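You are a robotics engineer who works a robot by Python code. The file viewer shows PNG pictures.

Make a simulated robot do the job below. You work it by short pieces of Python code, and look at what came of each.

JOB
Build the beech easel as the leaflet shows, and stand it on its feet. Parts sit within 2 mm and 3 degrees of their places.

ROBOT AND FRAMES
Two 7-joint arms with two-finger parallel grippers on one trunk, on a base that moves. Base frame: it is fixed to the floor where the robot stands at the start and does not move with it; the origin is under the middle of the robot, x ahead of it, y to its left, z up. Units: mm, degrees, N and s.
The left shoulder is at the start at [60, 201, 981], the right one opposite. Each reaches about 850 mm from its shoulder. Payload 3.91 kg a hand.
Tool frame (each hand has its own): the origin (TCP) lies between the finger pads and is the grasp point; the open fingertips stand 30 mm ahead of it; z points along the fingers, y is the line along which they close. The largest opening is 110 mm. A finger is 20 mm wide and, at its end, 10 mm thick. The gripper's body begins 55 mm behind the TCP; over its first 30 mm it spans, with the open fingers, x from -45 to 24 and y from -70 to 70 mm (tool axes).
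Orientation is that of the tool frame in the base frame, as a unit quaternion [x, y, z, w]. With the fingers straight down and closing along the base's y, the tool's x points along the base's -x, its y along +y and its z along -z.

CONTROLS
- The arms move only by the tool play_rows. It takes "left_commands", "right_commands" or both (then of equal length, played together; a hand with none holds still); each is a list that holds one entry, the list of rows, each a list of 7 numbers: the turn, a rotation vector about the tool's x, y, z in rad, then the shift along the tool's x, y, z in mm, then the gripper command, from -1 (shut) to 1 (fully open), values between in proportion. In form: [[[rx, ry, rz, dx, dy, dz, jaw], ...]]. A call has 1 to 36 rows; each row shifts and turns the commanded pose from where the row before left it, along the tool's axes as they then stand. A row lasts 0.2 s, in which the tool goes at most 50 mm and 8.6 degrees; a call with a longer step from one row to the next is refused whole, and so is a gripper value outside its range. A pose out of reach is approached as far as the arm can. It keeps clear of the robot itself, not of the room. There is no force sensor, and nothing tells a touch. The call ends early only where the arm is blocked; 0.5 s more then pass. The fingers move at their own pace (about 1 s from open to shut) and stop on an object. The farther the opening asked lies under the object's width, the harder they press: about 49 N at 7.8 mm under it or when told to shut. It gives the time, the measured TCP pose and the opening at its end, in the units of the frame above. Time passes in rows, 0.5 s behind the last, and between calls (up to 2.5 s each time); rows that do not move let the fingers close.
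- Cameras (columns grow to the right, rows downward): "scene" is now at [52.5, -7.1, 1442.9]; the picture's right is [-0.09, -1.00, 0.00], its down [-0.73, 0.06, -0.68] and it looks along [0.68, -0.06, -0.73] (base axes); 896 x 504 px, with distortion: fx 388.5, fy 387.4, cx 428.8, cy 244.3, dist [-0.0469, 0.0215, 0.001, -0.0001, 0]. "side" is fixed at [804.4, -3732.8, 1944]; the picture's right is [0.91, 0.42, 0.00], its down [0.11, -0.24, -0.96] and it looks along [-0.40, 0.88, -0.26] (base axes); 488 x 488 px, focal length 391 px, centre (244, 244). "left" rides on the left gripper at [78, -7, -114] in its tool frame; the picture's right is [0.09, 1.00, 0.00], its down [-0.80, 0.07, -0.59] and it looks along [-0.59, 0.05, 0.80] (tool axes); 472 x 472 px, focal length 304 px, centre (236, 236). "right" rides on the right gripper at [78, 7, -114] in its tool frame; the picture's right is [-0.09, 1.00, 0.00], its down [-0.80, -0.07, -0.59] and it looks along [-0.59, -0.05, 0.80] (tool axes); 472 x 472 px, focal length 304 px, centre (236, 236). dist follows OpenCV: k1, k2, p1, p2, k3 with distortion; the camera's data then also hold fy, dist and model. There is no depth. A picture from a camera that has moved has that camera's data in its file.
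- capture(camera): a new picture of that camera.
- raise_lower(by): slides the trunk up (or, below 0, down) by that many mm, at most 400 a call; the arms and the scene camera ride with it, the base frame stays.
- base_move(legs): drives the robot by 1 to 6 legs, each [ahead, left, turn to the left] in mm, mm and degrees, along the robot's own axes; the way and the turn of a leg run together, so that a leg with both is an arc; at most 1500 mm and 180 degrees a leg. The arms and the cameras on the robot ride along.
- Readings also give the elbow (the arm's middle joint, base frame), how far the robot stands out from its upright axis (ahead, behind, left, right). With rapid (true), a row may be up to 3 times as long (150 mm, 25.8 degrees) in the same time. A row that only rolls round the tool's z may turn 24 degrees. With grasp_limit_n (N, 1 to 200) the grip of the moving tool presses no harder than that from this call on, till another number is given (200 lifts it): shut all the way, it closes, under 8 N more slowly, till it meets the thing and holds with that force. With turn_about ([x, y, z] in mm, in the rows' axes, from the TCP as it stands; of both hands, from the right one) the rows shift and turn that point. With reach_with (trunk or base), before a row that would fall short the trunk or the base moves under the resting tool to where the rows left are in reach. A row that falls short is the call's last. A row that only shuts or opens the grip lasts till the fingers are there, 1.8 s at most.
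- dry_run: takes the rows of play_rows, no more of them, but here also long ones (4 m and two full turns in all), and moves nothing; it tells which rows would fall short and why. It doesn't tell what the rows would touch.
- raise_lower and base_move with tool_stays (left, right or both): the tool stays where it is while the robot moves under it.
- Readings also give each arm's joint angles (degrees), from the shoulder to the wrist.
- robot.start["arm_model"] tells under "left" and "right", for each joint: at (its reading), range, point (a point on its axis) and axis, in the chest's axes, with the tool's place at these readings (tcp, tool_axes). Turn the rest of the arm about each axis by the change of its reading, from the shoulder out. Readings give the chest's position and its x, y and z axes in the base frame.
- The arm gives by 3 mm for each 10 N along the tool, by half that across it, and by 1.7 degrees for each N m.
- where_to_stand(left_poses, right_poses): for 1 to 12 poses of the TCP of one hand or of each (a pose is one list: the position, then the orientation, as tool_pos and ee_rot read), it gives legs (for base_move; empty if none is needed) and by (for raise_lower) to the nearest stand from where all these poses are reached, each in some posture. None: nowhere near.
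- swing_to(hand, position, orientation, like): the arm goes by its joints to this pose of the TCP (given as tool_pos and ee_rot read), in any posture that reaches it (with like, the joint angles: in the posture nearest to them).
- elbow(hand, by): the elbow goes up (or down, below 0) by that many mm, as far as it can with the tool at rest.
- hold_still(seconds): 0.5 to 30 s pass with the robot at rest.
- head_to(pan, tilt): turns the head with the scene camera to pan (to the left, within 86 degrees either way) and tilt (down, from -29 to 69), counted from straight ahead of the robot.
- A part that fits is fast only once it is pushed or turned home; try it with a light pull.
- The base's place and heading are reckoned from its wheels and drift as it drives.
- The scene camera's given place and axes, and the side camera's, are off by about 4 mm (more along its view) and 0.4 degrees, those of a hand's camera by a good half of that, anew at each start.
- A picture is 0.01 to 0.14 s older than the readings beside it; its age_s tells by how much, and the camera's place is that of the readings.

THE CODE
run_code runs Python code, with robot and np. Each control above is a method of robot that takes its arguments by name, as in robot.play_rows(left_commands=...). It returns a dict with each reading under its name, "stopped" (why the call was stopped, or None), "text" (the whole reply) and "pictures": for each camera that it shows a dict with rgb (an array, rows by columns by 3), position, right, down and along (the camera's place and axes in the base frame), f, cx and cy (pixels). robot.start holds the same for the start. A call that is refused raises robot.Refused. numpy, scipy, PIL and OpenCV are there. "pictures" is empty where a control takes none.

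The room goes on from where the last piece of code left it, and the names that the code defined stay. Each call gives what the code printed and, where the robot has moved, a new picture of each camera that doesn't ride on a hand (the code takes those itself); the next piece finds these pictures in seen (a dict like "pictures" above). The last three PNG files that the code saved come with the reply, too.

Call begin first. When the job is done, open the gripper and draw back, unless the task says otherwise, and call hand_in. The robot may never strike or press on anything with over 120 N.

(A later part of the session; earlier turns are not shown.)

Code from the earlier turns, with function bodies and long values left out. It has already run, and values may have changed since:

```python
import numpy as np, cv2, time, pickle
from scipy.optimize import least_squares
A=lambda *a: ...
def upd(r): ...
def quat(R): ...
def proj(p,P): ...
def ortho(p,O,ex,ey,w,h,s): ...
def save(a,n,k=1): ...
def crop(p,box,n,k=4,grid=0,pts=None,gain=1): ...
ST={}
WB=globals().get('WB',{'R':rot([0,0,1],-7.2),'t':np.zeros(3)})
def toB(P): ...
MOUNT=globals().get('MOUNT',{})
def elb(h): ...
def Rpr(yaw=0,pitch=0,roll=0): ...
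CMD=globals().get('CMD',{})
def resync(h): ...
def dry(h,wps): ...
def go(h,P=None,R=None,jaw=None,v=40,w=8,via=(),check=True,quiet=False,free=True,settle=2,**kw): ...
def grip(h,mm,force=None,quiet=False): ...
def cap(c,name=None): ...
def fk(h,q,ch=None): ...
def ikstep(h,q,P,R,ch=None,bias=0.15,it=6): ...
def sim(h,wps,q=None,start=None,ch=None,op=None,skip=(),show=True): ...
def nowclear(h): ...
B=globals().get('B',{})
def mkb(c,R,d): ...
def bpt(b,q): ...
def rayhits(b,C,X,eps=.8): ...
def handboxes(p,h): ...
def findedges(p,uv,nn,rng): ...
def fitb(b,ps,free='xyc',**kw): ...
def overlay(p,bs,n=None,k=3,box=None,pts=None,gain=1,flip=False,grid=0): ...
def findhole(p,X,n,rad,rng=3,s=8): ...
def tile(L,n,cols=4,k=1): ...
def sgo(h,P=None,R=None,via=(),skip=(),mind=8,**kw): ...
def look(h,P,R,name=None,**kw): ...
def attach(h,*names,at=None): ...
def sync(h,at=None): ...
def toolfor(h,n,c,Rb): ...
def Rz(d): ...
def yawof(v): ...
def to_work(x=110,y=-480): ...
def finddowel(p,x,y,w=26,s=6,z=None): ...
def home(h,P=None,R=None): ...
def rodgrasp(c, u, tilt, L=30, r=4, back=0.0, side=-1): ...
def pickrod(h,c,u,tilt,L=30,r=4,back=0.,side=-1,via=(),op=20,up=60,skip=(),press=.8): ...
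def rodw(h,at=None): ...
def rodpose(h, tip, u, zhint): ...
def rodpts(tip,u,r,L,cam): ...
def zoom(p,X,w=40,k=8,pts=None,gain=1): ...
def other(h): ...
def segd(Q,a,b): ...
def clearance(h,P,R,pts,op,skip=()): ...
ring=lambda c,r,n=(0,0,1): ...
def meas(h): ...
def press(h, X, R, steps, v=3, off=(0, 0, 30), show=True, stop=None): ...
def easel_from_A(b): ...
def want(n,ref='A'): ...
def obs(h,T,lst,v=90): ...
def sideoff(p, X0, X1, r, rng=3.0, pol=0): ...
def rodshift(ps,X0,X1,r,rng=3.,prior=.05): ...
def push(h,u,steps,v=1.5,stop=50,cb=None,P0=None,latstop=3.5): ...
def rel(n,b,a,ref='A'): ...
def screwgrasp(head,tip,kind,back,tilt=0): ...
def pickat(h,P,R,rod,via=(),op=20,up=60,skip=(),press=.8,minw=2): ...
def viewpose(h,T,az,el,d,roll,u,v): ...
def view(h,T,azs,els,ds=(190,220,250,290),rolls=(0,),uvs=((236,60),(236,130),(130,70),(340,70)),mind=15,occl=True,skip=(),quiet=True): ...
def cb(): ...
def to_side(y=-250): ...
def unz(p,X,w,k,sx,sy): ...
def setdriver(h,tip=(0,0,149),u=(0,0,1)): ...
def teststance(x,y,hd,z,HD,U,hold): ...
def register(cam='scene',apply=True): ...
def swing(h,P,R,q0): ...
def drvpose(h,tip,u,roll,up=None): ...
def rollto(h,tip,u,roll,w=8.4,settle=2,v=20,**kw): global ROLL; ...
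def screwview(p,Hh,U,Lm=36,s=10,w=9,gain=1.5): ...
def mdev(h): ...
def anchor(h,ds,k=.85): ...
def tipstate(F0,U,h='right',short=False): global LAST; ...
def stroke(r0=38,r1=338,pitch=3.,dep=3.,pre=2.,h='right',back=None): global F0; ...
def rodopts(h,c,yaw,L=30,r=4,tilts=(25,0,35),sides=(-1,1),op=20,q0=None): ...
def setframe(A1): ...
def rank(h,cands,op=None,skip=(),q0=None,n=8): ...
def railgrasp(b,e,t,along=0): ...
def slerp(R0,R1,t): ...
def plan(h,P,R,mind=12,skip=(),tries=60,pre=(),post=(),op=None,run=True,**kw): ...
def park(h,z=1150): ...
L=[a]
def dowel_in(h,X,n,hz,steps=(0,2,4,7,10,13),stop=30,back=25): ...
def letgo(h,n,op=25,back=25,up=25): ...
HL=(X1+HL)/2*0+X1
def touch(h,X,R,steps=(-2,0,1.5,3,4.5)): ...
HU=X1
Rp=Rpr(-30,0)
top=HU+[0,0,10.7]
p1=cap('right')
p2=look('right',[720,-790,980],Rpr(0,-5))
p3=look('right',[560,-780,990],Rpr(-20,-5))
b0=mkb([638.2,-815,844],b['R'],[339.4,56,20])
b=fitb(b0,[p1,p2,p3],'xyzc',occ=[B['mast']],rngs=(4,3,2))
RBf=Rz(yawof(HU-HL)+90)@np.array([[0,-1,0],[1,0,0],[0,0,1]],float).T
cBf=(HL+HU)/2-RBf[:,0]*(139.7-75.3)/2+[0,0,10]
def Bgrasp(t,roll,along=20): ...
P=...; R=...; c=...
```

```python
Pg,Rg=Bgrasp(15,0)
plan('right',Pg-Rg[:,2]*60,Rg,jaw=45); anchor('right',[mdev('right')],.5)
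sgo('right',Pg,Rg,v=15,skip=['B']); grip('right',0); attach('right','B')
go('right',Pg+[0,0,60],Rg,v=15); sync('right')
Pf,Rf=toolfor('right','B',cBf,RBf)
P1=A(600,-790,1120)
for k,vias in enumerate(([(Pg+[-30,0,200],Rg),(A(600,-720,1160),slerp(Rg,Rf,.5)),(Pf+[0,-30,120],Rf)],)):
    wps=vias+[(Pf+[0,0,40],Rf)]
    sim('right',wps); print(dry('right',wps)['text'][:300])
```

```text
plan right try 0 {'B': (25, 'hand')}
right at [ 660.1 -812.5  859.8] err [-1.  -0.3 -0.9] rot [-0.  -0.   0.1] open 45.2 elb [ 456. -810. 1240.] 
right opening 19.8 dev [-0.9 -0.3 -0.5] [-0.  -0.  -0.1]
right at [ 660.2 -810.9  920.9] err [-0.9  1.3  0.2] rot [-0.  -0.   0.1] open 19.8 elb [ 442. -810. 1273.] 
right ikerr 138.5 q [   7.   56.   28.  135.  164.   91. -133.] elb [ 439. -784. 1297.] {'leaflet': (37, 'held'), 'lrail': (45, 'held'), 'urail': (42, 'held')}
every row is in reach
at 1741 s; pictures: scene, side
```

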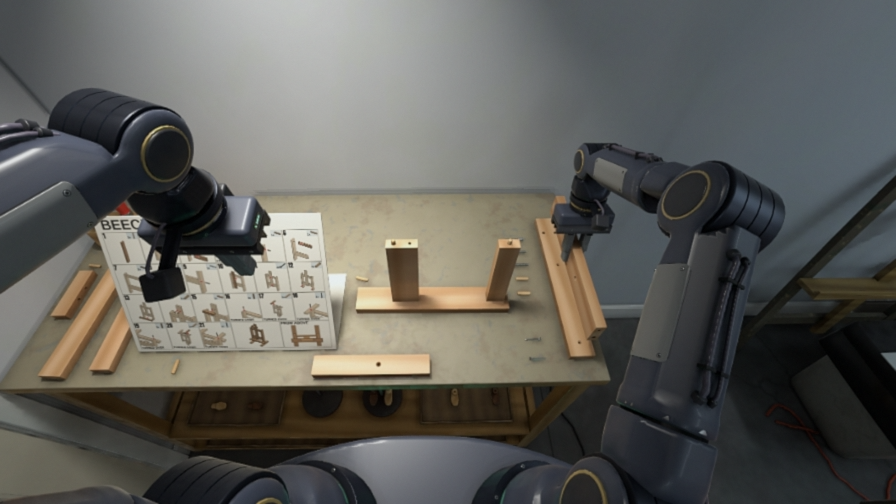

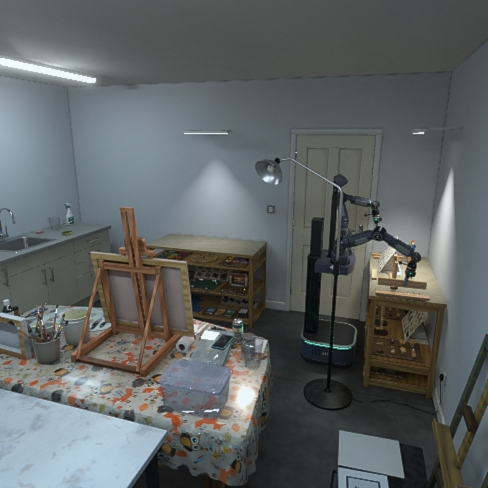

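```python
def legs(h,wps,n=3,mind=12,skip=(),**kw):
    for P1,R1 in wps:
        P0,R0=CMD[h]; P1=A(P1)
        for i in range(1,n+1):
            go(h,P0+(P1-P0)*i/n,slerp(R0,R1,i/n),quiet=True,settle=0,**kw); sync(h); c={k:v for k,v in nowclear(h).items() if k not in skip}
            print(ST[h+'_joint angles'],elb(h),{k:v for k,v in c.items() if v[0]<45})
            assert min([v[0] for v in c.values()]+[99])>=mind
legs('right',wps,n=2,v=30,w=6)
```

```text
[12.5, 50.0, 5.5, 63.1, -26.3, 81.1, 0.6] [ 412. -814. 1317.] {}
[10.5, 42.4, 5.8, 64.0, -25.1, 87.9, -0.1] [ 383. -810. 1353.] {}
right at [ 616.4 -765.5 1110.6] err [0.8 0.5 0.2] rot [-0.3  0.4 -0.1] open 19.8 elb [ 300. -828. 1399.] DEVIATES
[17.1, 26.0, 11.4, 81.8, -6.4, 68.1, 8.5] [ 300. -828. 1399.] {}
[25.2, 10.4, 17.1, 102.5, 20.1, 43.1, 4.4] [ 216. -818. 1435.] {}
[30.9, 9.4, 31.8, 127.2, 124.0, 17.9, -80.6] [ 203. -823. 1436.] {}
Traceback (most recent call last):
  File "code162", line 8, in <module>
    legs('right',wps,n=2,v=30,w=6)
    ~~~~^^^^^^^^^^^^^^^^^^^^^^^^^^
  File "code162", line 5, in legs
    go(h,P0+(P1-P0)*i/n,slerp(R0,R1,i/n),quiet=True,settle=0,**kw); sync(h); c={k:v for k,v in nowclear(h).items() if k not in skip}
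    ~~^^^^^^^^^^^^^^^^^^^^^^^^^^^^^^^^^^^^^^^^^^^^^^^^^^^^^^^^^^^^
RuntimeError: right hand would fall short: row 1 (row 1: joint 5 at its end (1 is at the shoulder); short by 19.0 mm and 7.0 degrees; another posture of the arm reaches the last pose; with reach_with the robot looks for a place from which the rows are in reach)
at 1749 s; pictures: scene, side
```

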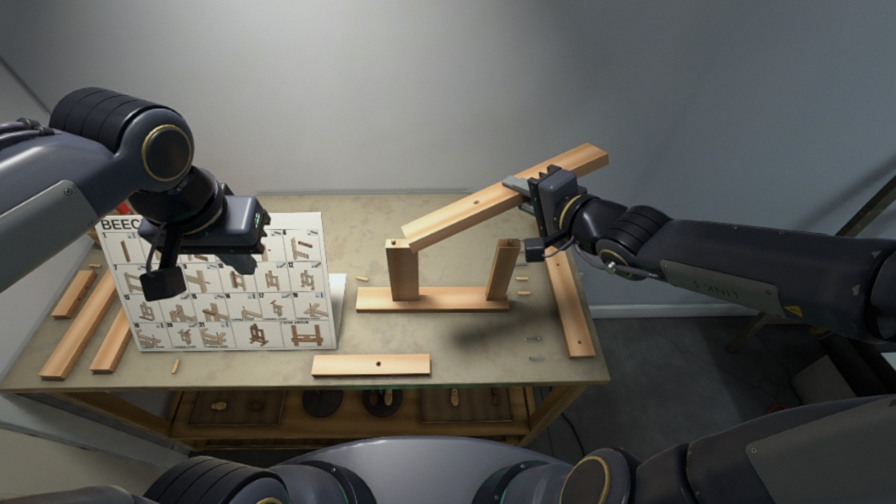

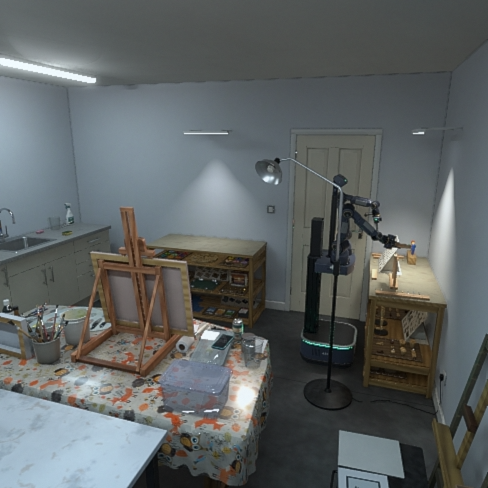

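```python
def jsim(h,q1,q0=None,n=20):
    q0=A(ST[h+'_joint angles']) if q0 is None else q0; worst={}
    for t in np.linspace(0,1,n):
        P,R,pts,_=fk(h,q0+(A(q1)-q0)*t)
        for k,v in clearance(h,P,R,pts,ST[h+'_opening']).items(): worst[k]=min(worst.get(k,(1e9,'')),v)
    return {k:(round(float(v[0])),v[1]) for k,v in worst.items() if v[0]<90}
def jswing(h,P,R,q0,mind=30):
    q,e,_=ikstep(h,q0,A(P),R,it=40,bias=0); c=jsim(h,q); print('jswing',q.round(),round(e,1),c)
    assert e<1 and min([v[0] for v in c.values()]+[99])>=mind
    r=upd(robot.swing_to(hand=h,position=toB(P).tolist(),orientation=quat(WB['R'].T@R),like=q.tolist()))
    upd(robot.hold_still(seconds=.6)); resync(h); sync(h); print(r['stopped'],ST[h+'_joint angles'],ST[h+'_opening'])
print(CMD['right'][0],nowclear('right'))
q0=A(ST['right_joint angles']); qf=q0+[0,0,0,0,-180,-2*q0[5],180]
print(jsim('right',qf))
for dz in(120,160):
    q,e,_=ikstep('right',qf,Pf+[0,-30,dz],Rf,it=40,bias=0); print(q.round(),e,jsim('right',q))
    sim('right',[(Pf+[0,0,40],Rf),(Pf,Rf)],q=q,start=(Pf+[0,-30,dz],Rf))
```

```text
[ 593.453 -638.704 1154.475] {'lrail': (69, 'held')}
{'lrail': (32, 'held'), 'urail': (31, 'held')}
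[  1.  32.  24. 137.   6. -73.  57.] 1.6398776353628534e-10 {'lrail': (-5, 'held'), 'urail': (-9, 'held')}
right ikerr 0.0 q [ -9.  60.   8. 132.  -1. -96.  63.] elb [ 450. -705. 1306.] {'leaflet': (37, 'held'), 'lrail': (18, 'held'), 'urail': (11, 'held')}
[ -0.  23.  26. 136.  12. -64.  57.] 2.1727046025786065e-10 {'lrail': (-6, 'held'), 'urail': (9, 'held')}
right ikerr 0.0 q [-10.  59.   7. 132.  -0. -96.  64.] elb [ 449. -701. 1309.] {'leaflet': (37, 'held'), 'lrail': (18, 'held'), 'urail': (11, 'held')}
at 1749 s; pictures: none, as the robot has not moved
```

```python
P,R=CMD['right']; go('right',P+[20,0,110],R,v=25); sync('right'); print(ST['right_joint angles'])
q0=A(ST['right_joint angles']); qf=q0+[0,0,0,0,-180,-2*q0[5],180]
jswing('right',*CMD['right'],qf,mind=60)
wps=[(Pf+[0,-30,160],Rf),(Pf+[0,0,40],Rf)]
sim('right',wps); print(dry('right',wps)['text'][:300])
```

```text
right at [ 613.7 -638.5 1265.9] err [0.2 0.2 1.4] rot [ 0.3 -0.  -0. ] open 19.8 elb [ 160. -797. 1446.] 
[31.2, 0.1, 37.4, 112.9, 55.0, 16.1, -1.8]
jswing [  25.    0.   31.  113. -126.  -16.  172.] 21.5 {}
Traceback (most recent call last):
  File "code164", line 3, in <module>
    jswing('right',*CMD['right'],qf,mind=60)
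    ~~~~~~^^^^^^^^^^^^^^^^^^^^^^^^^^^^^^^^^^
  File "code163", line 9, in jswing
    assert e<1 and min([v[0] for v in c.values()]+[99])>=mind
           ^^^^^^^^^^^^^^^^^^^^^^^^^^^^^^^^^^^^^^^^^^^^^^^^^^
AssertionError
at 1751 s; pictures: scene, side
```

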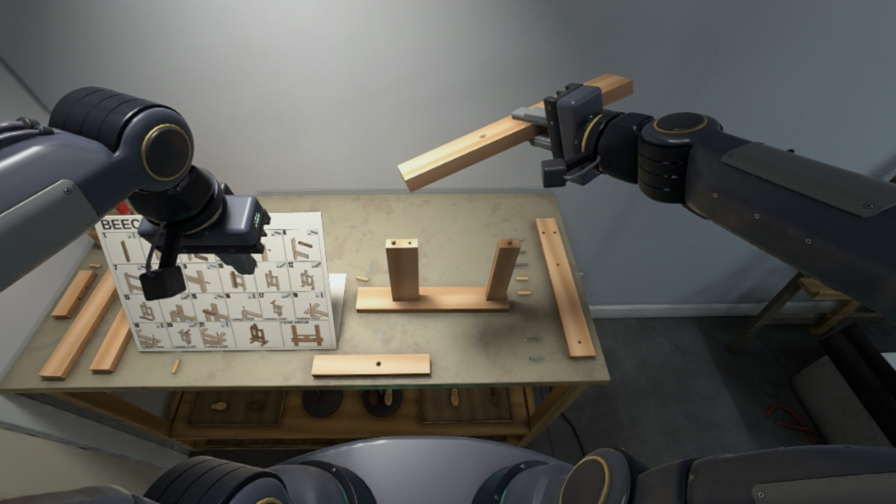

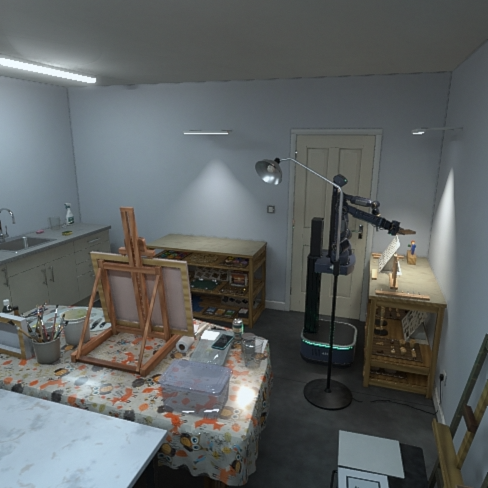

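```python
jswing('right',Pf+[0,-40,210],Rf,A(5,12,28,132,15,-52,55),mind=50)
wps=[(Pf+[0,0,40],Rf)]
sim('right',wps); print(dry('right',wps)['text'][:300])
legs('right',wps,n=3,v=30)
```

```text
jswing [  3.  12.  30. 134.  16. -51.  55.] 0.0 {}
Traceback (most recent call last):
  File "code165", line 1, in <module>
    jswing('right',Pf+[0,-40,210],Rf,A(5,12,28,132,15,-52,55),mind=50)
    ~~~~~~^^^^^^^^^^^^^^^^^^^^^^^^^^^^^^^^^^^^^^^^^^^^^^^^^^^^^^^^^^^^
  File "code163", line 10, in jswing
    r=upd(robot.swing_to(hand=h,position=toB(P).tolist(),orientation=quat(WB['R'].T@R),like=q.tolist()))
          ~~~~~~~~~~~~~~^^^^^^^^^^^^^^^^^^^^^^^^^^^^^^^^^^^^^^^^^^^^^^^^^^^^^^^^^^^^^^^^^^^^^^^^^^^^^^^
Refused: it found no way there; nothing moved
at 1751 s; pictures: scene, side
```

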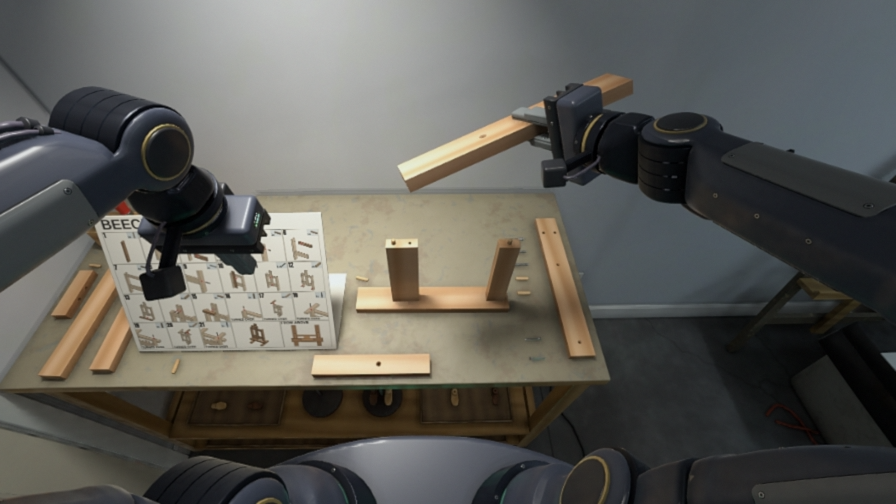

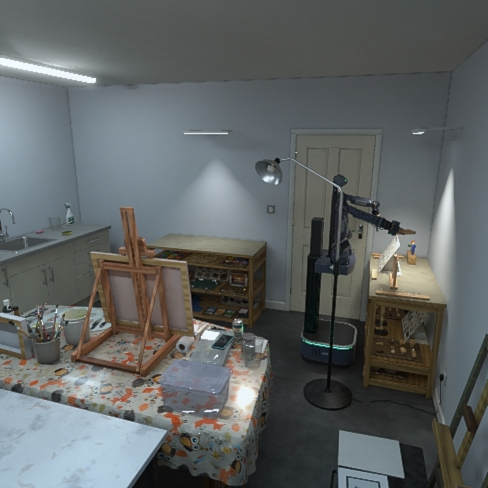

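```python
def jpath(h,P1,R1,q0,n=10):
    qa=A(ST[h+'_joint angles']); q,e,_=ikstep(h,q0,A(P1),R1,it=40,bias=0); Pa,Ra,_,_=fk(h,qa); P0,R0=CMD[h]; out=[]
    for t in np.linspace(0,1,n+1)[1:]:
        P,R,_,_=fk(h,qa+(q-qa)*t); out.append((P+(P0-Pa)*(1-t),slerp(np.eye(3),R0@Ra.T,1-t)@R))
    print('jpath',q.round(),round(e,1),jsim(h,q)); out[-1]=(A(P1),R1); return out
wps=jpath('right',Pf+[20,-40,190],Rf,A(5,12,28,132,15,-52,55))
print(dry('right',wps+[(Pf+[0,0,40],Rf),(Pf,Rf)])['text'][:300])
legs('right',wps,n=1,v=30,w=5)
print(dry('right',[(Pf+[0,0,40],Rf),(Pf,Rf)])['text'][:300])
```

```text
jpath [  4.  18.  29. 132.  12. -55.  56.] 0.0 {}
every row is in reach
[29.4, 2.1, 37.8, 114.8, 48.5, 8.8, 6.1] [ 172. -800. 1445.] {}
[27.2, 3.9, 37.3, 116.9, 48.3, 1.5, 7.7] [ 180. -808. 1444.] {}
[28.2, 5.8, 40.1, 118.6, 46.4, -5.1, 10.4] [ 191. -812. 1444.] {}
[29.7, 8.3, 44.0, 120.4, 42.2, -12.7, 15.6] [ 203. -820. 1437.] {}
[33.4, 11.7, 50.7, 122.7, 38.7, -21.7, 18.9] [ 220. -832. 1430.] {}
[32.3, 14.8, 52.5, 124.4, 35.5, -29.7, 22.5] [ 232. -838. 1421.] {}
[32.0, 17.8, 54.5, 126.3, 30.6, -37.1, 27.1] [ 247. -844. 1414.] {}
[31.2, 21.0, 56.3, 128.4, 25.7, -44.9, 31.5] [ 263. -850. 1408.] {}
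[30.1, 24.1, 57.7, 130.1, 21.2, -51.6, 35.3] [ 275. -851. 1399.] {}
[28.4, 27.7, 58.8, 132.0, 16.3, -58.9, 39.0] [ 299. -857. 1385.] {}
every row is in reach
at 1758 s; pictures: scene, side
```

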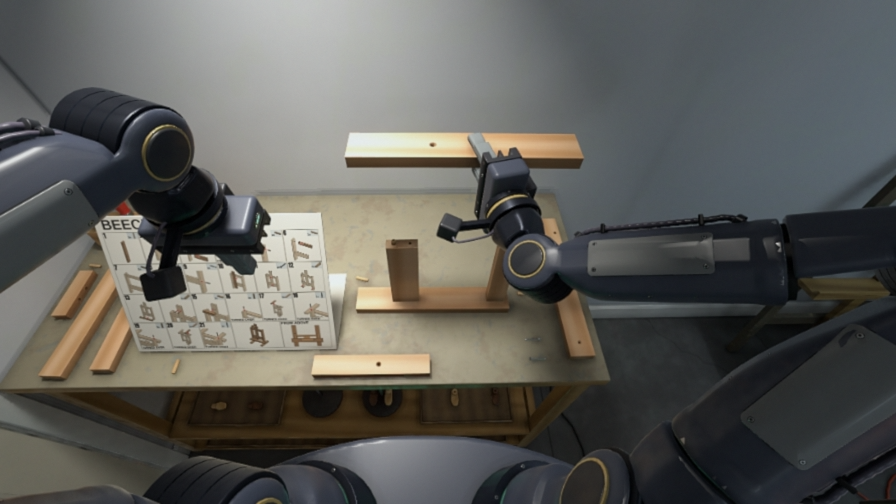

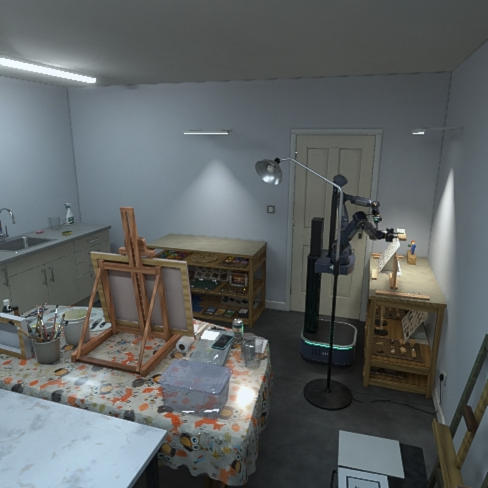

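```python
legs('right',[(Pf+[0,0,60],Rf)],n=2,v=30); go('right',Pf+[0,0,18],Rf,v=10); sync('right'); print(ST['right_joint angles'],nowclear('right'))
grip('left',110,quiet=True)
V=[]
V.append(view('left',HL+[0,0,10],azs=(-35,-25,-45),els=(12,20),ds=(200,230,270),uvs=((236,110),(236,70),(236,150)),skip=('B','lrail')))
plan('left',[660,-380,1200],Rpr(-90,15))
V.append(view('left',HL+[0,-20,10],azs=(-135,-125,-145),els=(15,25,35),ds=(200,230,270),uvs=((236,110),(236,70),(236,150)),skip=('B','lrail')))
tile([overlay(p,[B['B'],B['lrail'],B['urail']],k=2) for p in V],'a.png',2)
```

```text
[21.5, 42.5, 50.4, 135.2, 8.0, -74.6, 37.2] [ 372. -849. 1334.] {}
[16.5, 58.1, 42.1, 135.0, -1.3, -88.1, 35.4] [ 433. -824. 1273.] {'leaflet': (38, 'held')}
right at [ 585.9 -528.2 1047.5] err [-0.5 -0.4  0.4] rot [-0.  -0.2 -0.2] open 19.8 elb [ 455. -816. 1236.] 
[16.4, 65.2, 36.0, 133.3, -8.8, -92.0, 36.4] {'leaflet': (38, 'held'), 'lrail': (26, 'held'), 'urail': (22, 'held')}
view left d 200 az -35 el 12 roll 0 (236, 70) {}
plan left try 0 {}
view left d 200 az -135 el 25 roll 0 (236, 70) {}
at 1773 s; pictures: scene, side, a.png
```

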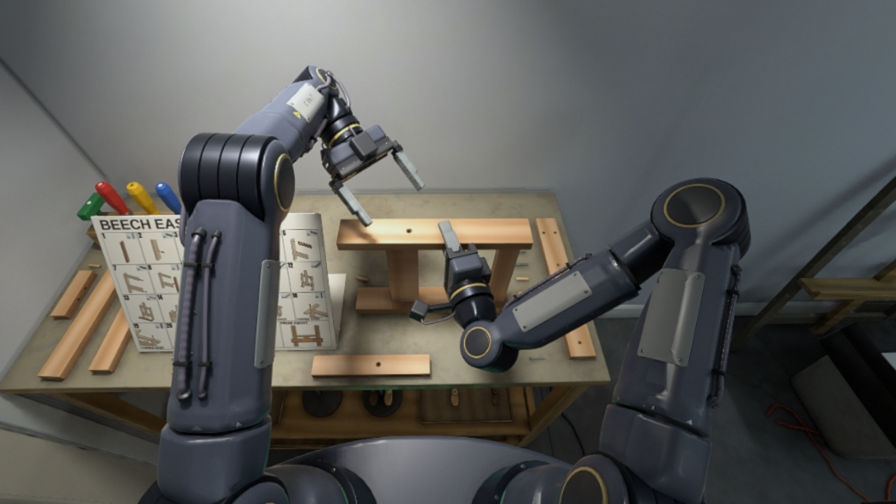

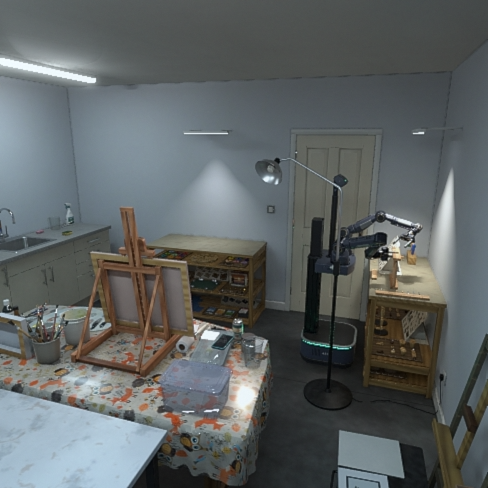

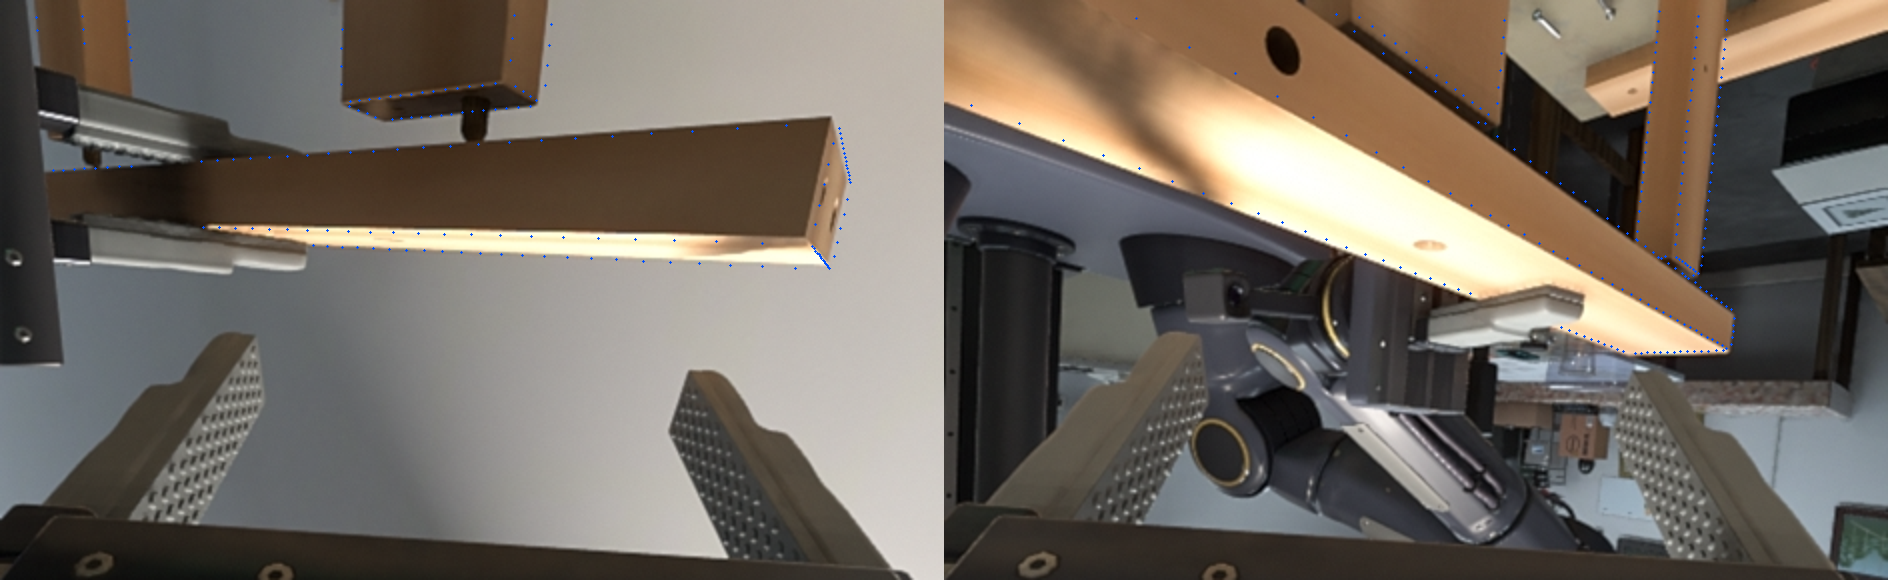

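```python
bV=fitb(B['B'],V,'xyzabc',rngs=(9,5,3,2),occ=[B['lrail'],B['urail']]); print(bV['R'].round(4))
lV=fitb(B['lrail'],V,'xyzc',rngs=(7,4,2),occ=[bV])
plan('left',[668,-520,1190],Rpr(0,-8),mind=20); print(nowclear('left'))
go('right',Pf+[-62,0,22],Rf,v=15,quiet=True); q1=cap('left')
go('right',Pf+[0,0,22],Rf,v=15,quiet=True); go('right',Pf+[0,0,14],Rf,v=4,quiet=True); sync('right'); q2=cap('left')
for k in('position','right','down','along'): q2[k]=q1[k]
L=[]
def finddisc(p,X,n,r,rng=3):
    q=dict(p); q['rgb']=255-p['rgb']; return findhole(q,X,n,r,rng)
for X in(HL,HU):
    D,r,sc,a=finddisc(q1,X+[0,0,10],[0,0,1],3.2); print(D,r,sc); L.append(a)
    L.append(zoom(q1,X+[0,0,10],25,8,pts=D[None]))
tile(L,'b.png',4); tile([overlay(q1,[B['lrail'],B['urail']],k=2),overlay(q2,[B['B']],k=2)],'a.png',2)
```

```text
fit xyzabc [-2.36 -0.72  0.14 -0.23  0.54  0.48] n 239 inl 0.87 c [ 599.9 -506.  1047.4] d [339.4  56.   20. ] ax [-0.012 -1.     0.004]
[[-0.012  1.     0.009]
 [-1.    -0.012  0.004]
 [ 0.004 -0.009  1.   ]]
fit xyzc [-1.19 -0.36  0.79  1.64] n 72 inl 0.78 c [ 602.4 -444.9  919.9] d [198.7  59.7  19.4] ax [ 0.  0. -1.]
Traceback (most recent call last):
  File "code168", line 3, in <module>
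    plan('left',[668,-520,1190],Rpr(0,-8),mind=20); print(nowclear('left'))
    ~~~~^^^^^^^^^^^^^^^^^^^^^^^^^^^^^^^^^^^^^^^^^^
RuntimeError: no plan [(68, {}), (215, {}), (68, {}), (66, {}), (80, {})]
at 1773 s; pictures: none, as the robot has not moved
```

```python
print(ST['left_joint angles'],CMD['left'][0])
wps=[([680,-380,1200],Rpr(-90,15)),([660,-420,1220],Rpr(-45,5)),([668,-520,1190],Rpr(0,-8))]
sim('left',wps); print(dry('left',wps)['text'][:300])
rank('left',[(0,*[A(wps[-1][0]),wps[-1][1]])])
```

```text
[-14.4, 60.7, -26.7, 47.4, -135.3, -115.6, 49.8] [ 638.151 -423.09  1117.909]
left ikerr 67.4 q [ -43.   71.  -76.   26. -129. -114.  172.] elb [ 405. -449. 1307.] {'B': (50, 'hand')}
left hand would fall short: row 3 (row 3: joint 6, 7 at its end (1 is at the shoulder); short by 26.0 mm and 12.0 degrees; another posture of the arm reaches the last pose; with reach_with the robot looks for a place from which the rows are in reach)
left 0 0.0 {'B': (107, 'hand'), 'ohand': (110, 'hand'), 'lrail': (149, 'hand')} [-31, 62, -4, 26, -11, 109, 30] [428, -374, 1331]
at 1773 s; pictures: scene, side
```

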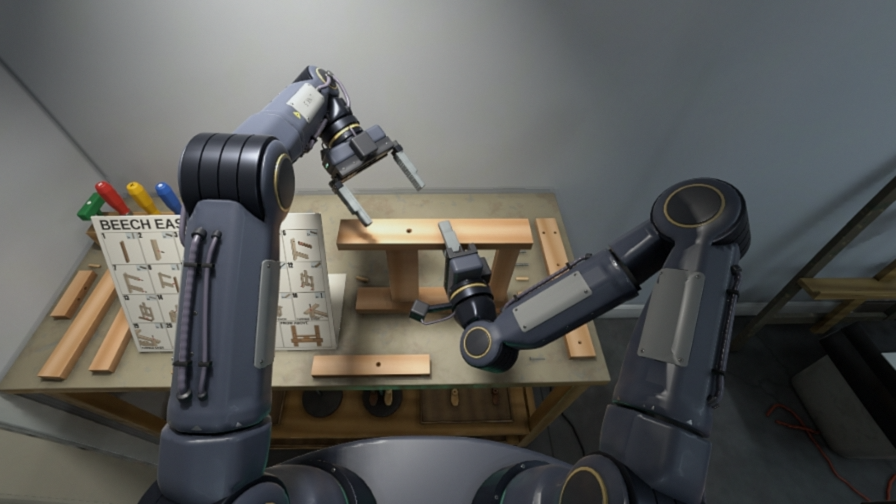

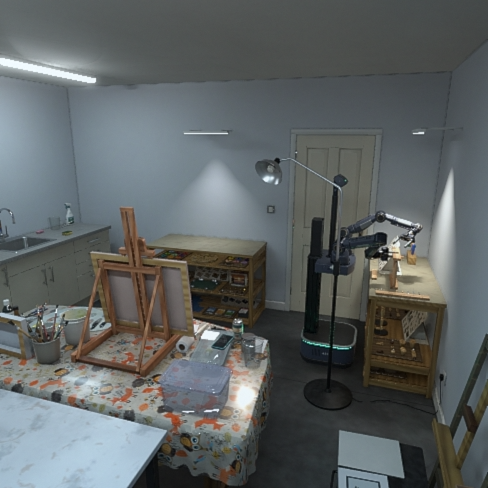

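```python
sgo('left',[480,-280,1230],Rpr(-70,15),via=[([660,-370,1200],Rpr(-90,20))],quiet=True); park('left')
plan('left',[640,-515,1180],Rpr(0,0),mind=20); print(nowclear('left'))
go('right',Pf+[-62,0,22],Rf,v=15,quiet=True); q1=cap('left')
go('right',Pf+[0,0,22],Rf,v=15,quiet=True); go('right',Pf+[0,0,14],Rf,v=4,quiet=True); sync('right'); q2=cap('left')
for k in('position','right','down','along'): q2[k]=q1[k]
L=[]
def finddisc(p,X,n,r,rng=3):
    q=dict(p); q['rgb']=255-p['rgb']; return findhole(q,X,n,r,rng)
for X in(HL,HU):
    L.append(zoom(q1,X+[0,0,10],25,12,pts=np.vstack([X+[0,0,10],X])))
tile(L,'b.png',2); tile([overlay(q1,[B['lrail'],B['urail']],k=2),overlay(q2,[B['B']],k=2)],'a.png',2)
```

```text
left home None [-10.8, -10.8, 4.7, 113.3, -21.8, 73.7, 19.3]
plan left try 0 {}
{}
at 1789 s; pictures: scene, side, b.png, a.png
```

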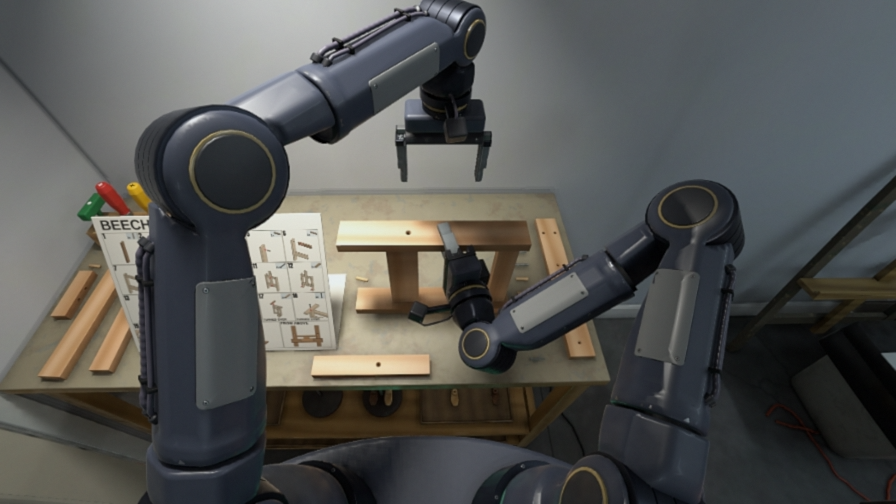

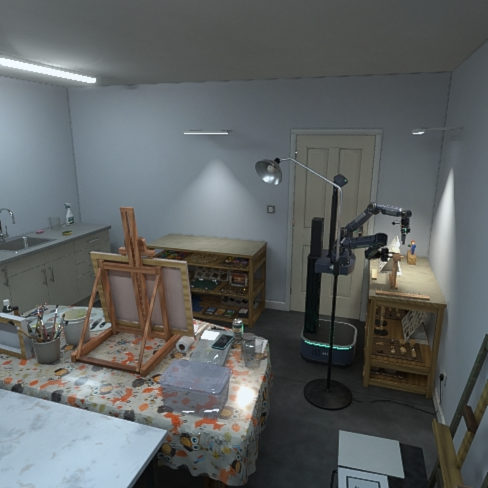

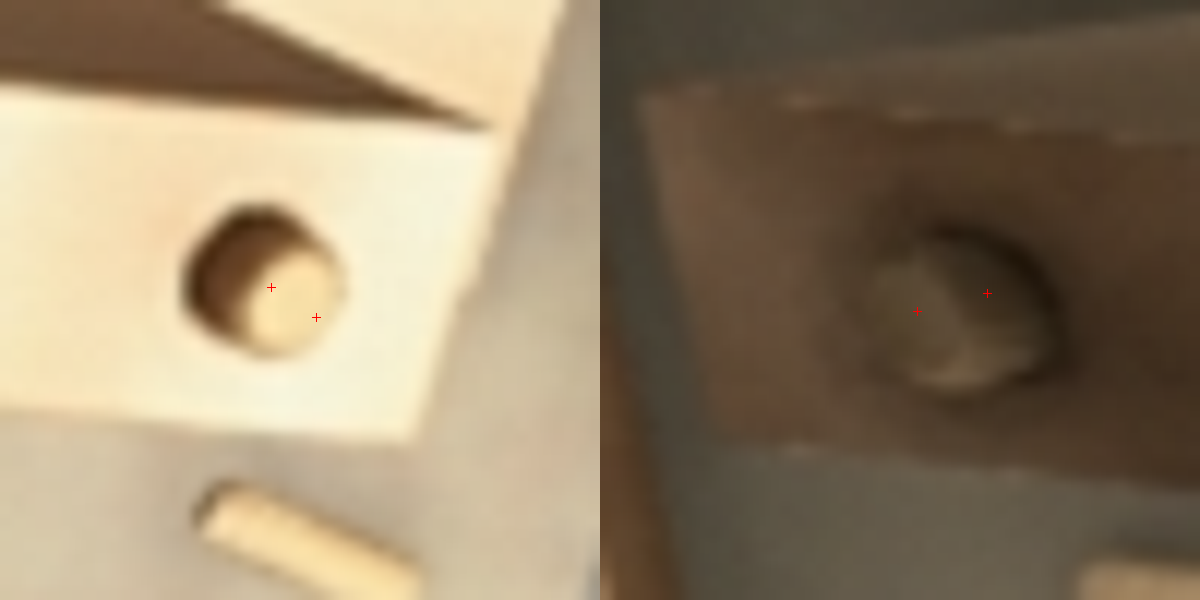

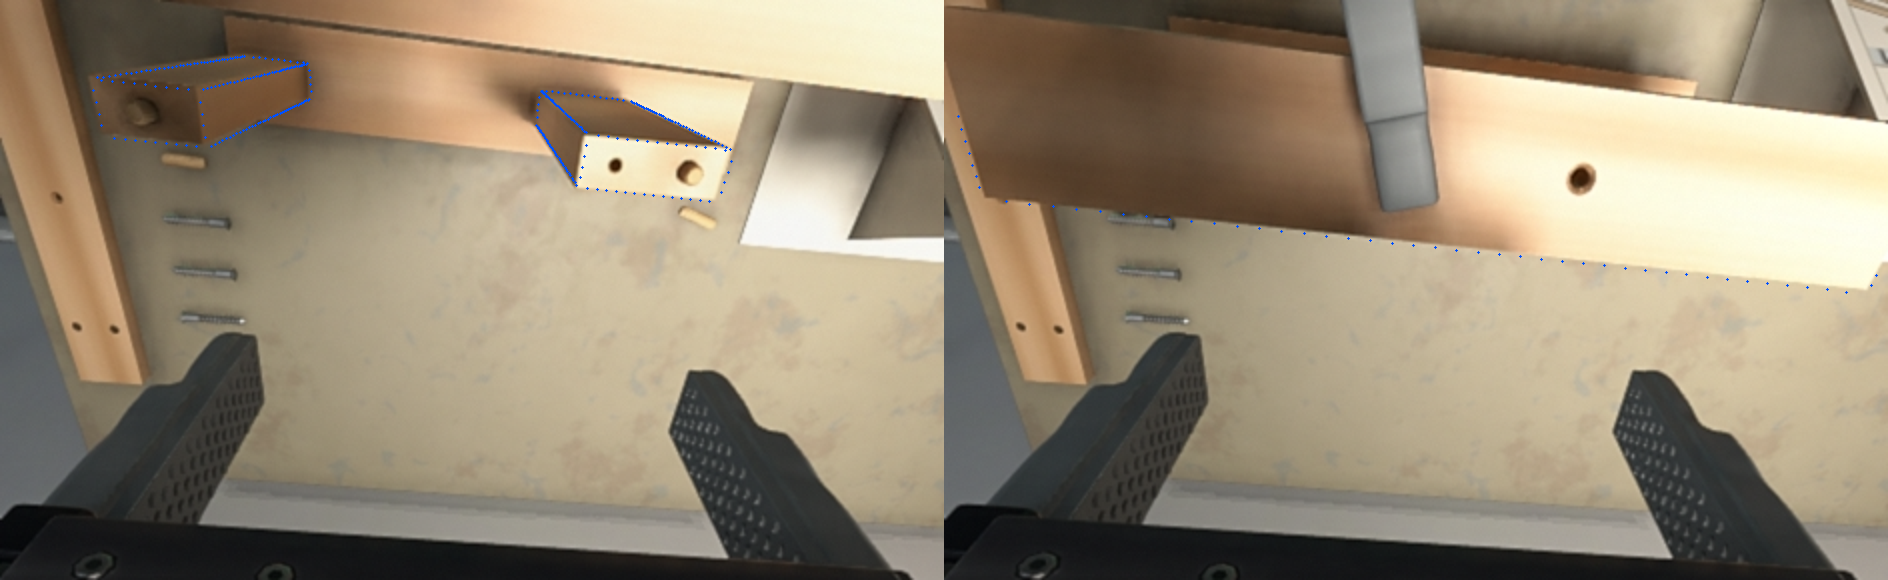

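```python
src='''
def fitrect(ps,c,R,dims,free='xyc',rngs=(5,3,2),sides=(0,1,2,3),occ=(),show=None,hands=True):
    # plane rectangle: centre c, axes R[:,0],R[:,1] (normal R[:,2]); free: x y z (own axes) c (turn) L W
    ps=ps if isinstance(ps,list) else [ps]; idx=['xyzcLW'.index(k) for k in free]; x=np.zeros(len(idx))
    def mk(x):
        f=np.zeros(6); f[idx]=x; return A(c)+R@f[:3],R@Rz(f[3]),A(dims)+f[4:]
    Q=[];T=[]
    for s in sides:
        a=s//2; n=int(np.clip(dims[1-a]/2,6,60)); q=np.zeros((n,2)); q[:,a]=(-1,1)[s%2]; q[:,1-a]=np.linspace(-1,1,n+4)[2:-2]; Q.append(q); T+=[1-a]*n
    Q=np.vstack(Q); T=np.array(T)
    def pts(x,Q): c1,R1,d=mk(x); return c1+(Q*d/2)@R1[:,:2].T
    for rng in rngs:
        ob=[]
        for p in ps:
            X=pts(x,Q); uv=proj(p,X); t=proj(p,X+mk(x)[1].T[T])-uv; t/=np.linalg.norm(t,axis=1)[:,None]; nn=np.c_[-t[:,1],t[:,0]]
            Hh,Ww=p['rgb'].shape[:2]; ok=(uv[:,0]>4)&(uv[:,0]<Ww-5)&(uv[:,1]>4)&(uv[:,1]<(260 if p['cam'] in MOUNT else Hh-5))
            for o in list(occ)+(handboxes(p,p['cam']) if hands and p['cam'] in MOUNT else []): ok&=~rayhits(o,p['position'],X)
            e,g=findedges(p,uv,nn,rng); ok&=g; ob.append((p,Q[ok],nn[ok],e[ok]))
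        s=least_squares(lambda x:np.concatenate([((proj(p,pts(x,q))-e)*nn).sum(1) for p,q,nn,e in ob if len(q)]+[x*.03]),x,loss='cauchy',f_scale=max(.3,rng/6)); x=s.x
    c1,R1,d=mk(x); print('rect',x.round(2),'n',len(s.fun),'inl',(np.abs(s.fun)<.7).mean().round(2),'c',c1.round(2),'yaw %.2f'%yawof(R1[:,0]),d.round(2))
    if show is not None:
        for p in ps:
            w=d/2+10; sc=min(10,900/(2*w[0])); a=np.ascontiguousarray(ortho(p,c1-R1[:,0]*w[0]+R1[:,1]*w[1],R1[:,0],-R1[:,1],2*w[0],2*w[1],sc))
            cv2.rectangle(a,(int(10*sc),int(10*sc)),(int((10+d[0])*sc),int((10+d[1])*sc)),(0,80,255),1); show.append(a)
    return c1,R1,d
'''
open('lib18.py','w').write(src); exec(src)
L=[]; Ry_=Rz(-90.8)
cl,Rl,_=fitrect(q1,A(603.4,-445,1019.4),Ry_,(59.7,19.4),'xycLW',show=L)
cu,Ru,_=fitrect(q1,A(600,-646,1019.2),Ry_,(39.5,19.4),'xycLW',show=L)
Xs,r,sc,a=findhole(q1,cl+Rl[:,0]*15,[0,0,1],2.4); print('pilot',Xs,r,sc)
zt=1019.3+14+20
cb,Rb,_=fitrect(q2,A(601,-506,zt),Ry_,(339.4,56),'xycLW',show=L)
Xb,r,sc,a=findhole(q2,cb-Rb[:,0]*45.4,[0,0,1],5); print('csk',Xb,r,sc,Rb.T@(Xb-cb)); L.append(a)
dl=cl-Rl[:,0]*15; print('dowel L',dl,'dowel U',cu,np.linalg.norm(cu-dl))
print('holes',cb-Rb[:,0]*75.3,cb+Rb[:,0]*139.8)
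tile(L,'a.png',2)
```

```text
rect [ 1.55 -0.36  0.97 -0.66 -0.17] n 81 inl 0.95 c [ 603.02 -446.55 1019.4 ] yaw -89.83 [59.04 19.23]
rect [-1.   -0.28 -0.28 -0.35  0.04] n 60 inl 0.95 c [ 599.73 -644.99 1019.2 ] yaw -91.08 [39.15 19.44]
pilot [ 603.315 -461.297 1019.4  ] 1.9999999999999998 0.4069571399442524
rect [-0.79  0.15 -0.18 -2.1  -0.29] n 136 inl 0.93 c [ 601.17 -505.21 1053.3 ] yaw -90.98 [337.3   55.71]
csk [ 602.066 -459.444 1053.3  ] 4.4 0.2700647825804255 [-45.777   0.119   0.   ]
dowel L [ 602.974 -431.547 1019.4  ] dowel U [ 599.731 -644.992 1019.2  ] 213.46904704505937
holes [ 602.451 -429.923 1053.3  ] [ 598.778 -644.992 1053.3  ]
at 1789 s; pictures: a.png
```

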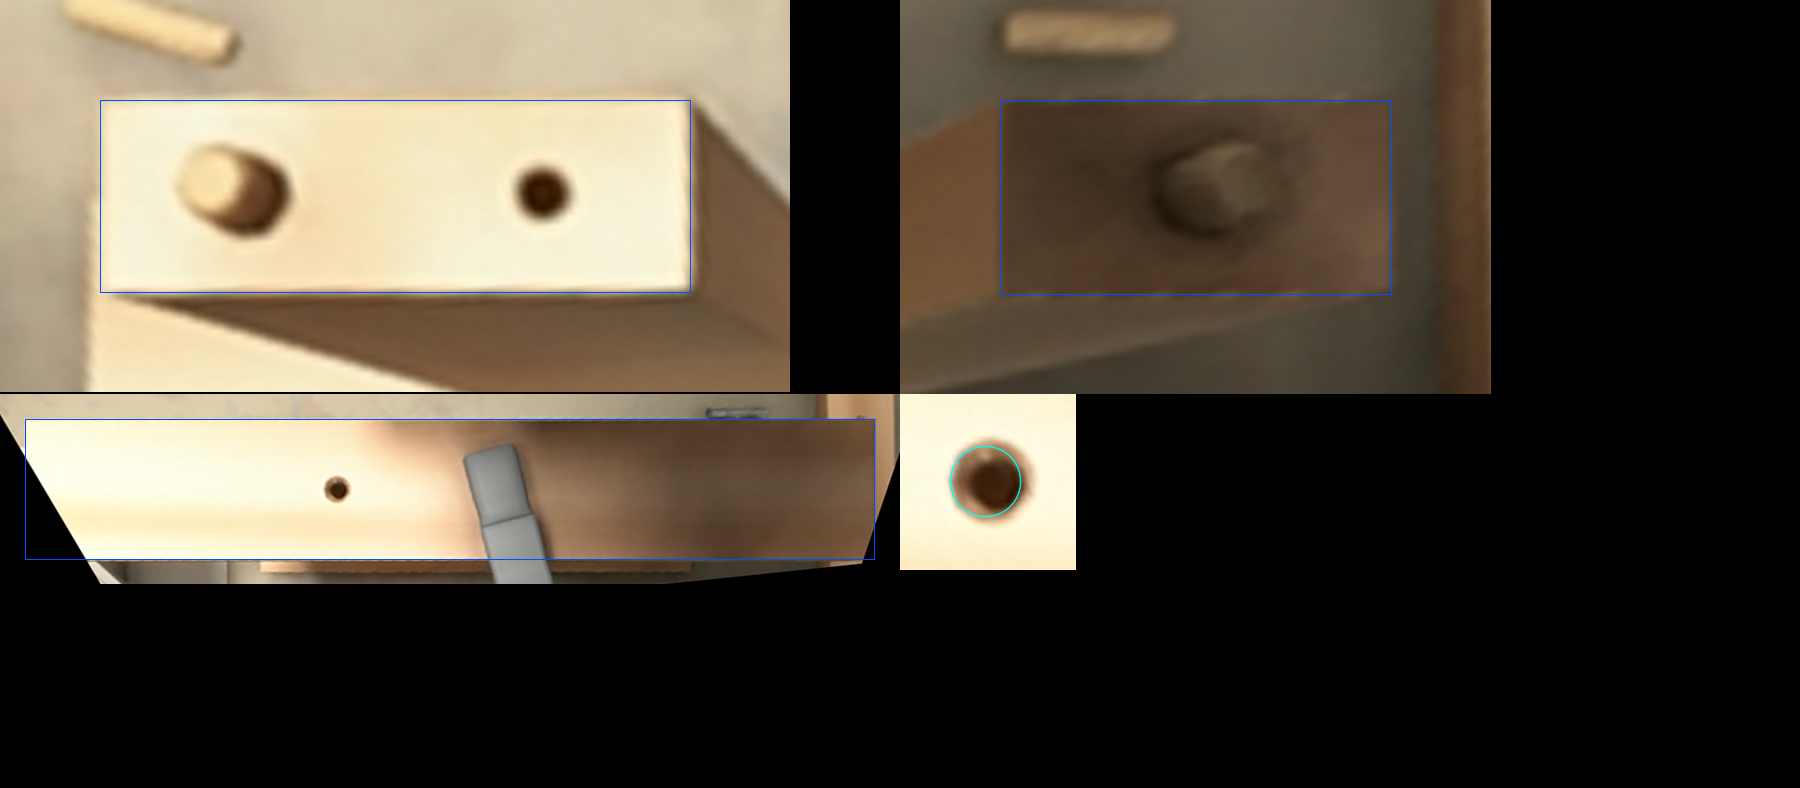

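```python
P,R=CMD['right']; go('right',P+[0.85,-1.0,-2],Rz(0.08)@R,v=2,quiet=True)
P0=CMD['right'][0]-[0,0,2]
rec=push('right',[0,0,-1],[0,1.5,3,5,7,9,11],P0=P0,stop=36)
q3=cap('left')
for k in('position','right','down','along'): q3[k]=q1[k]
save(zoom(q3,A(603,-461,1043),20,12),'a.png')
```

```text
cmd 0.0 went 0.1 F~-1 lat [-0.9  0.   0. ] rot [-0.   0.1  0.1] 19.8
cmd 1.5 went 1.9 F~-3 lat [-0.1  1.2  0. ] rot [-0.1 -0.   0.2] 19.8
cmd 3.0 went 3.4 F~-2 lat [-0.1  0.2  0. ] rot [ 0.  -0.   0.2] 19.8
cmd 5.0 went 3.4 F~11 lat [ 0.3 -0.7  0. ] rot [-0.  -0.2  0.1] 19.8
cmd 7.0 went 4.1 F~20 lat [-0.6  0.7  0. ] rot [ 0.1 -0.3  0.1] 19.8
cmd 9.0 went 5.6 F~22 lat [-0.7  0.9  0. ] rot [ 0.1 -0.4  0.1] 19.8
cmd 11.0 went 5.2 F~39 lat [-0.5  0.1  0. ] rot [ 0.1 -0.4  0.2] 19.8
at 1796 s; pictures: scene, side, a.png
```

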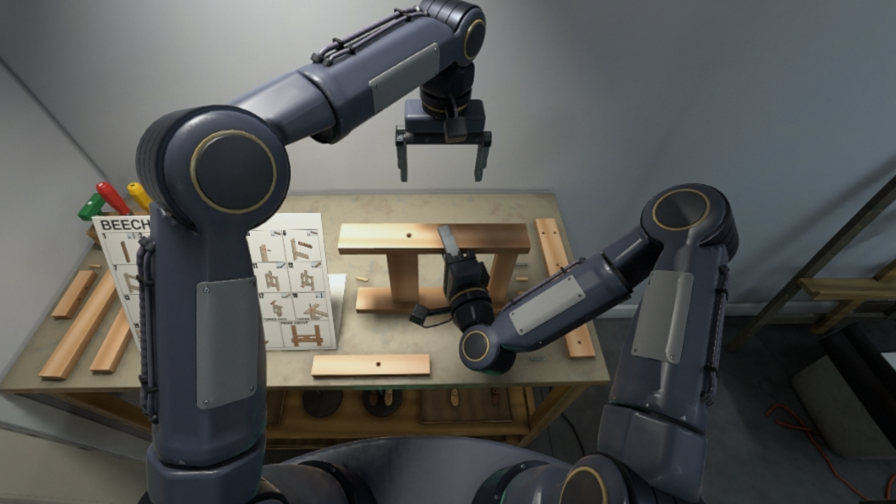

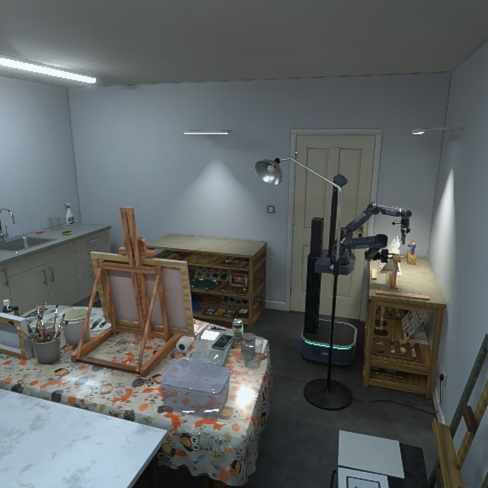

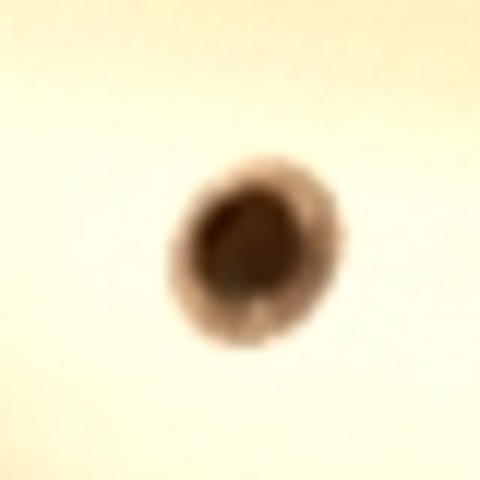

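```python
go('right',P0-[0,0,5.6],CMD['right'][1],v=2,free=False); sync('right')
pv=view('left',HL+[0,-40,5],azs=(-40,-30,-50),els=(3,8),ds=(230,270,310),uvs=((236,110),(236,70),(236,150)),skip=('B','lrail'))
pr=cap('right')
tile([crop(pv,(0,0,472,280),None,2,gain=1.4),crop(pr,(0,0,472,280),None,2,gain=1.4)],'a.png',2); tile([zoom(pv,HL,35,8,gain=1.6),zoom(pr,HU,35,8,gain=1.6),zoom(pr,HL,35,8,gain=1.6)],'b.png',3)
```

```text
right at [ 587.1 -528.7 1034.1] err [-0.2 -0.2  0.6] rot [0.  0.  0.2] open 19.8 elb [ 460. -816. 1219.] 
view left d 230 az -40 el 3 roll 0 (236, 70) {'ohand': (21, 'hand')}
at 1801 s; pictures: scene, side, a.png, b.png
```

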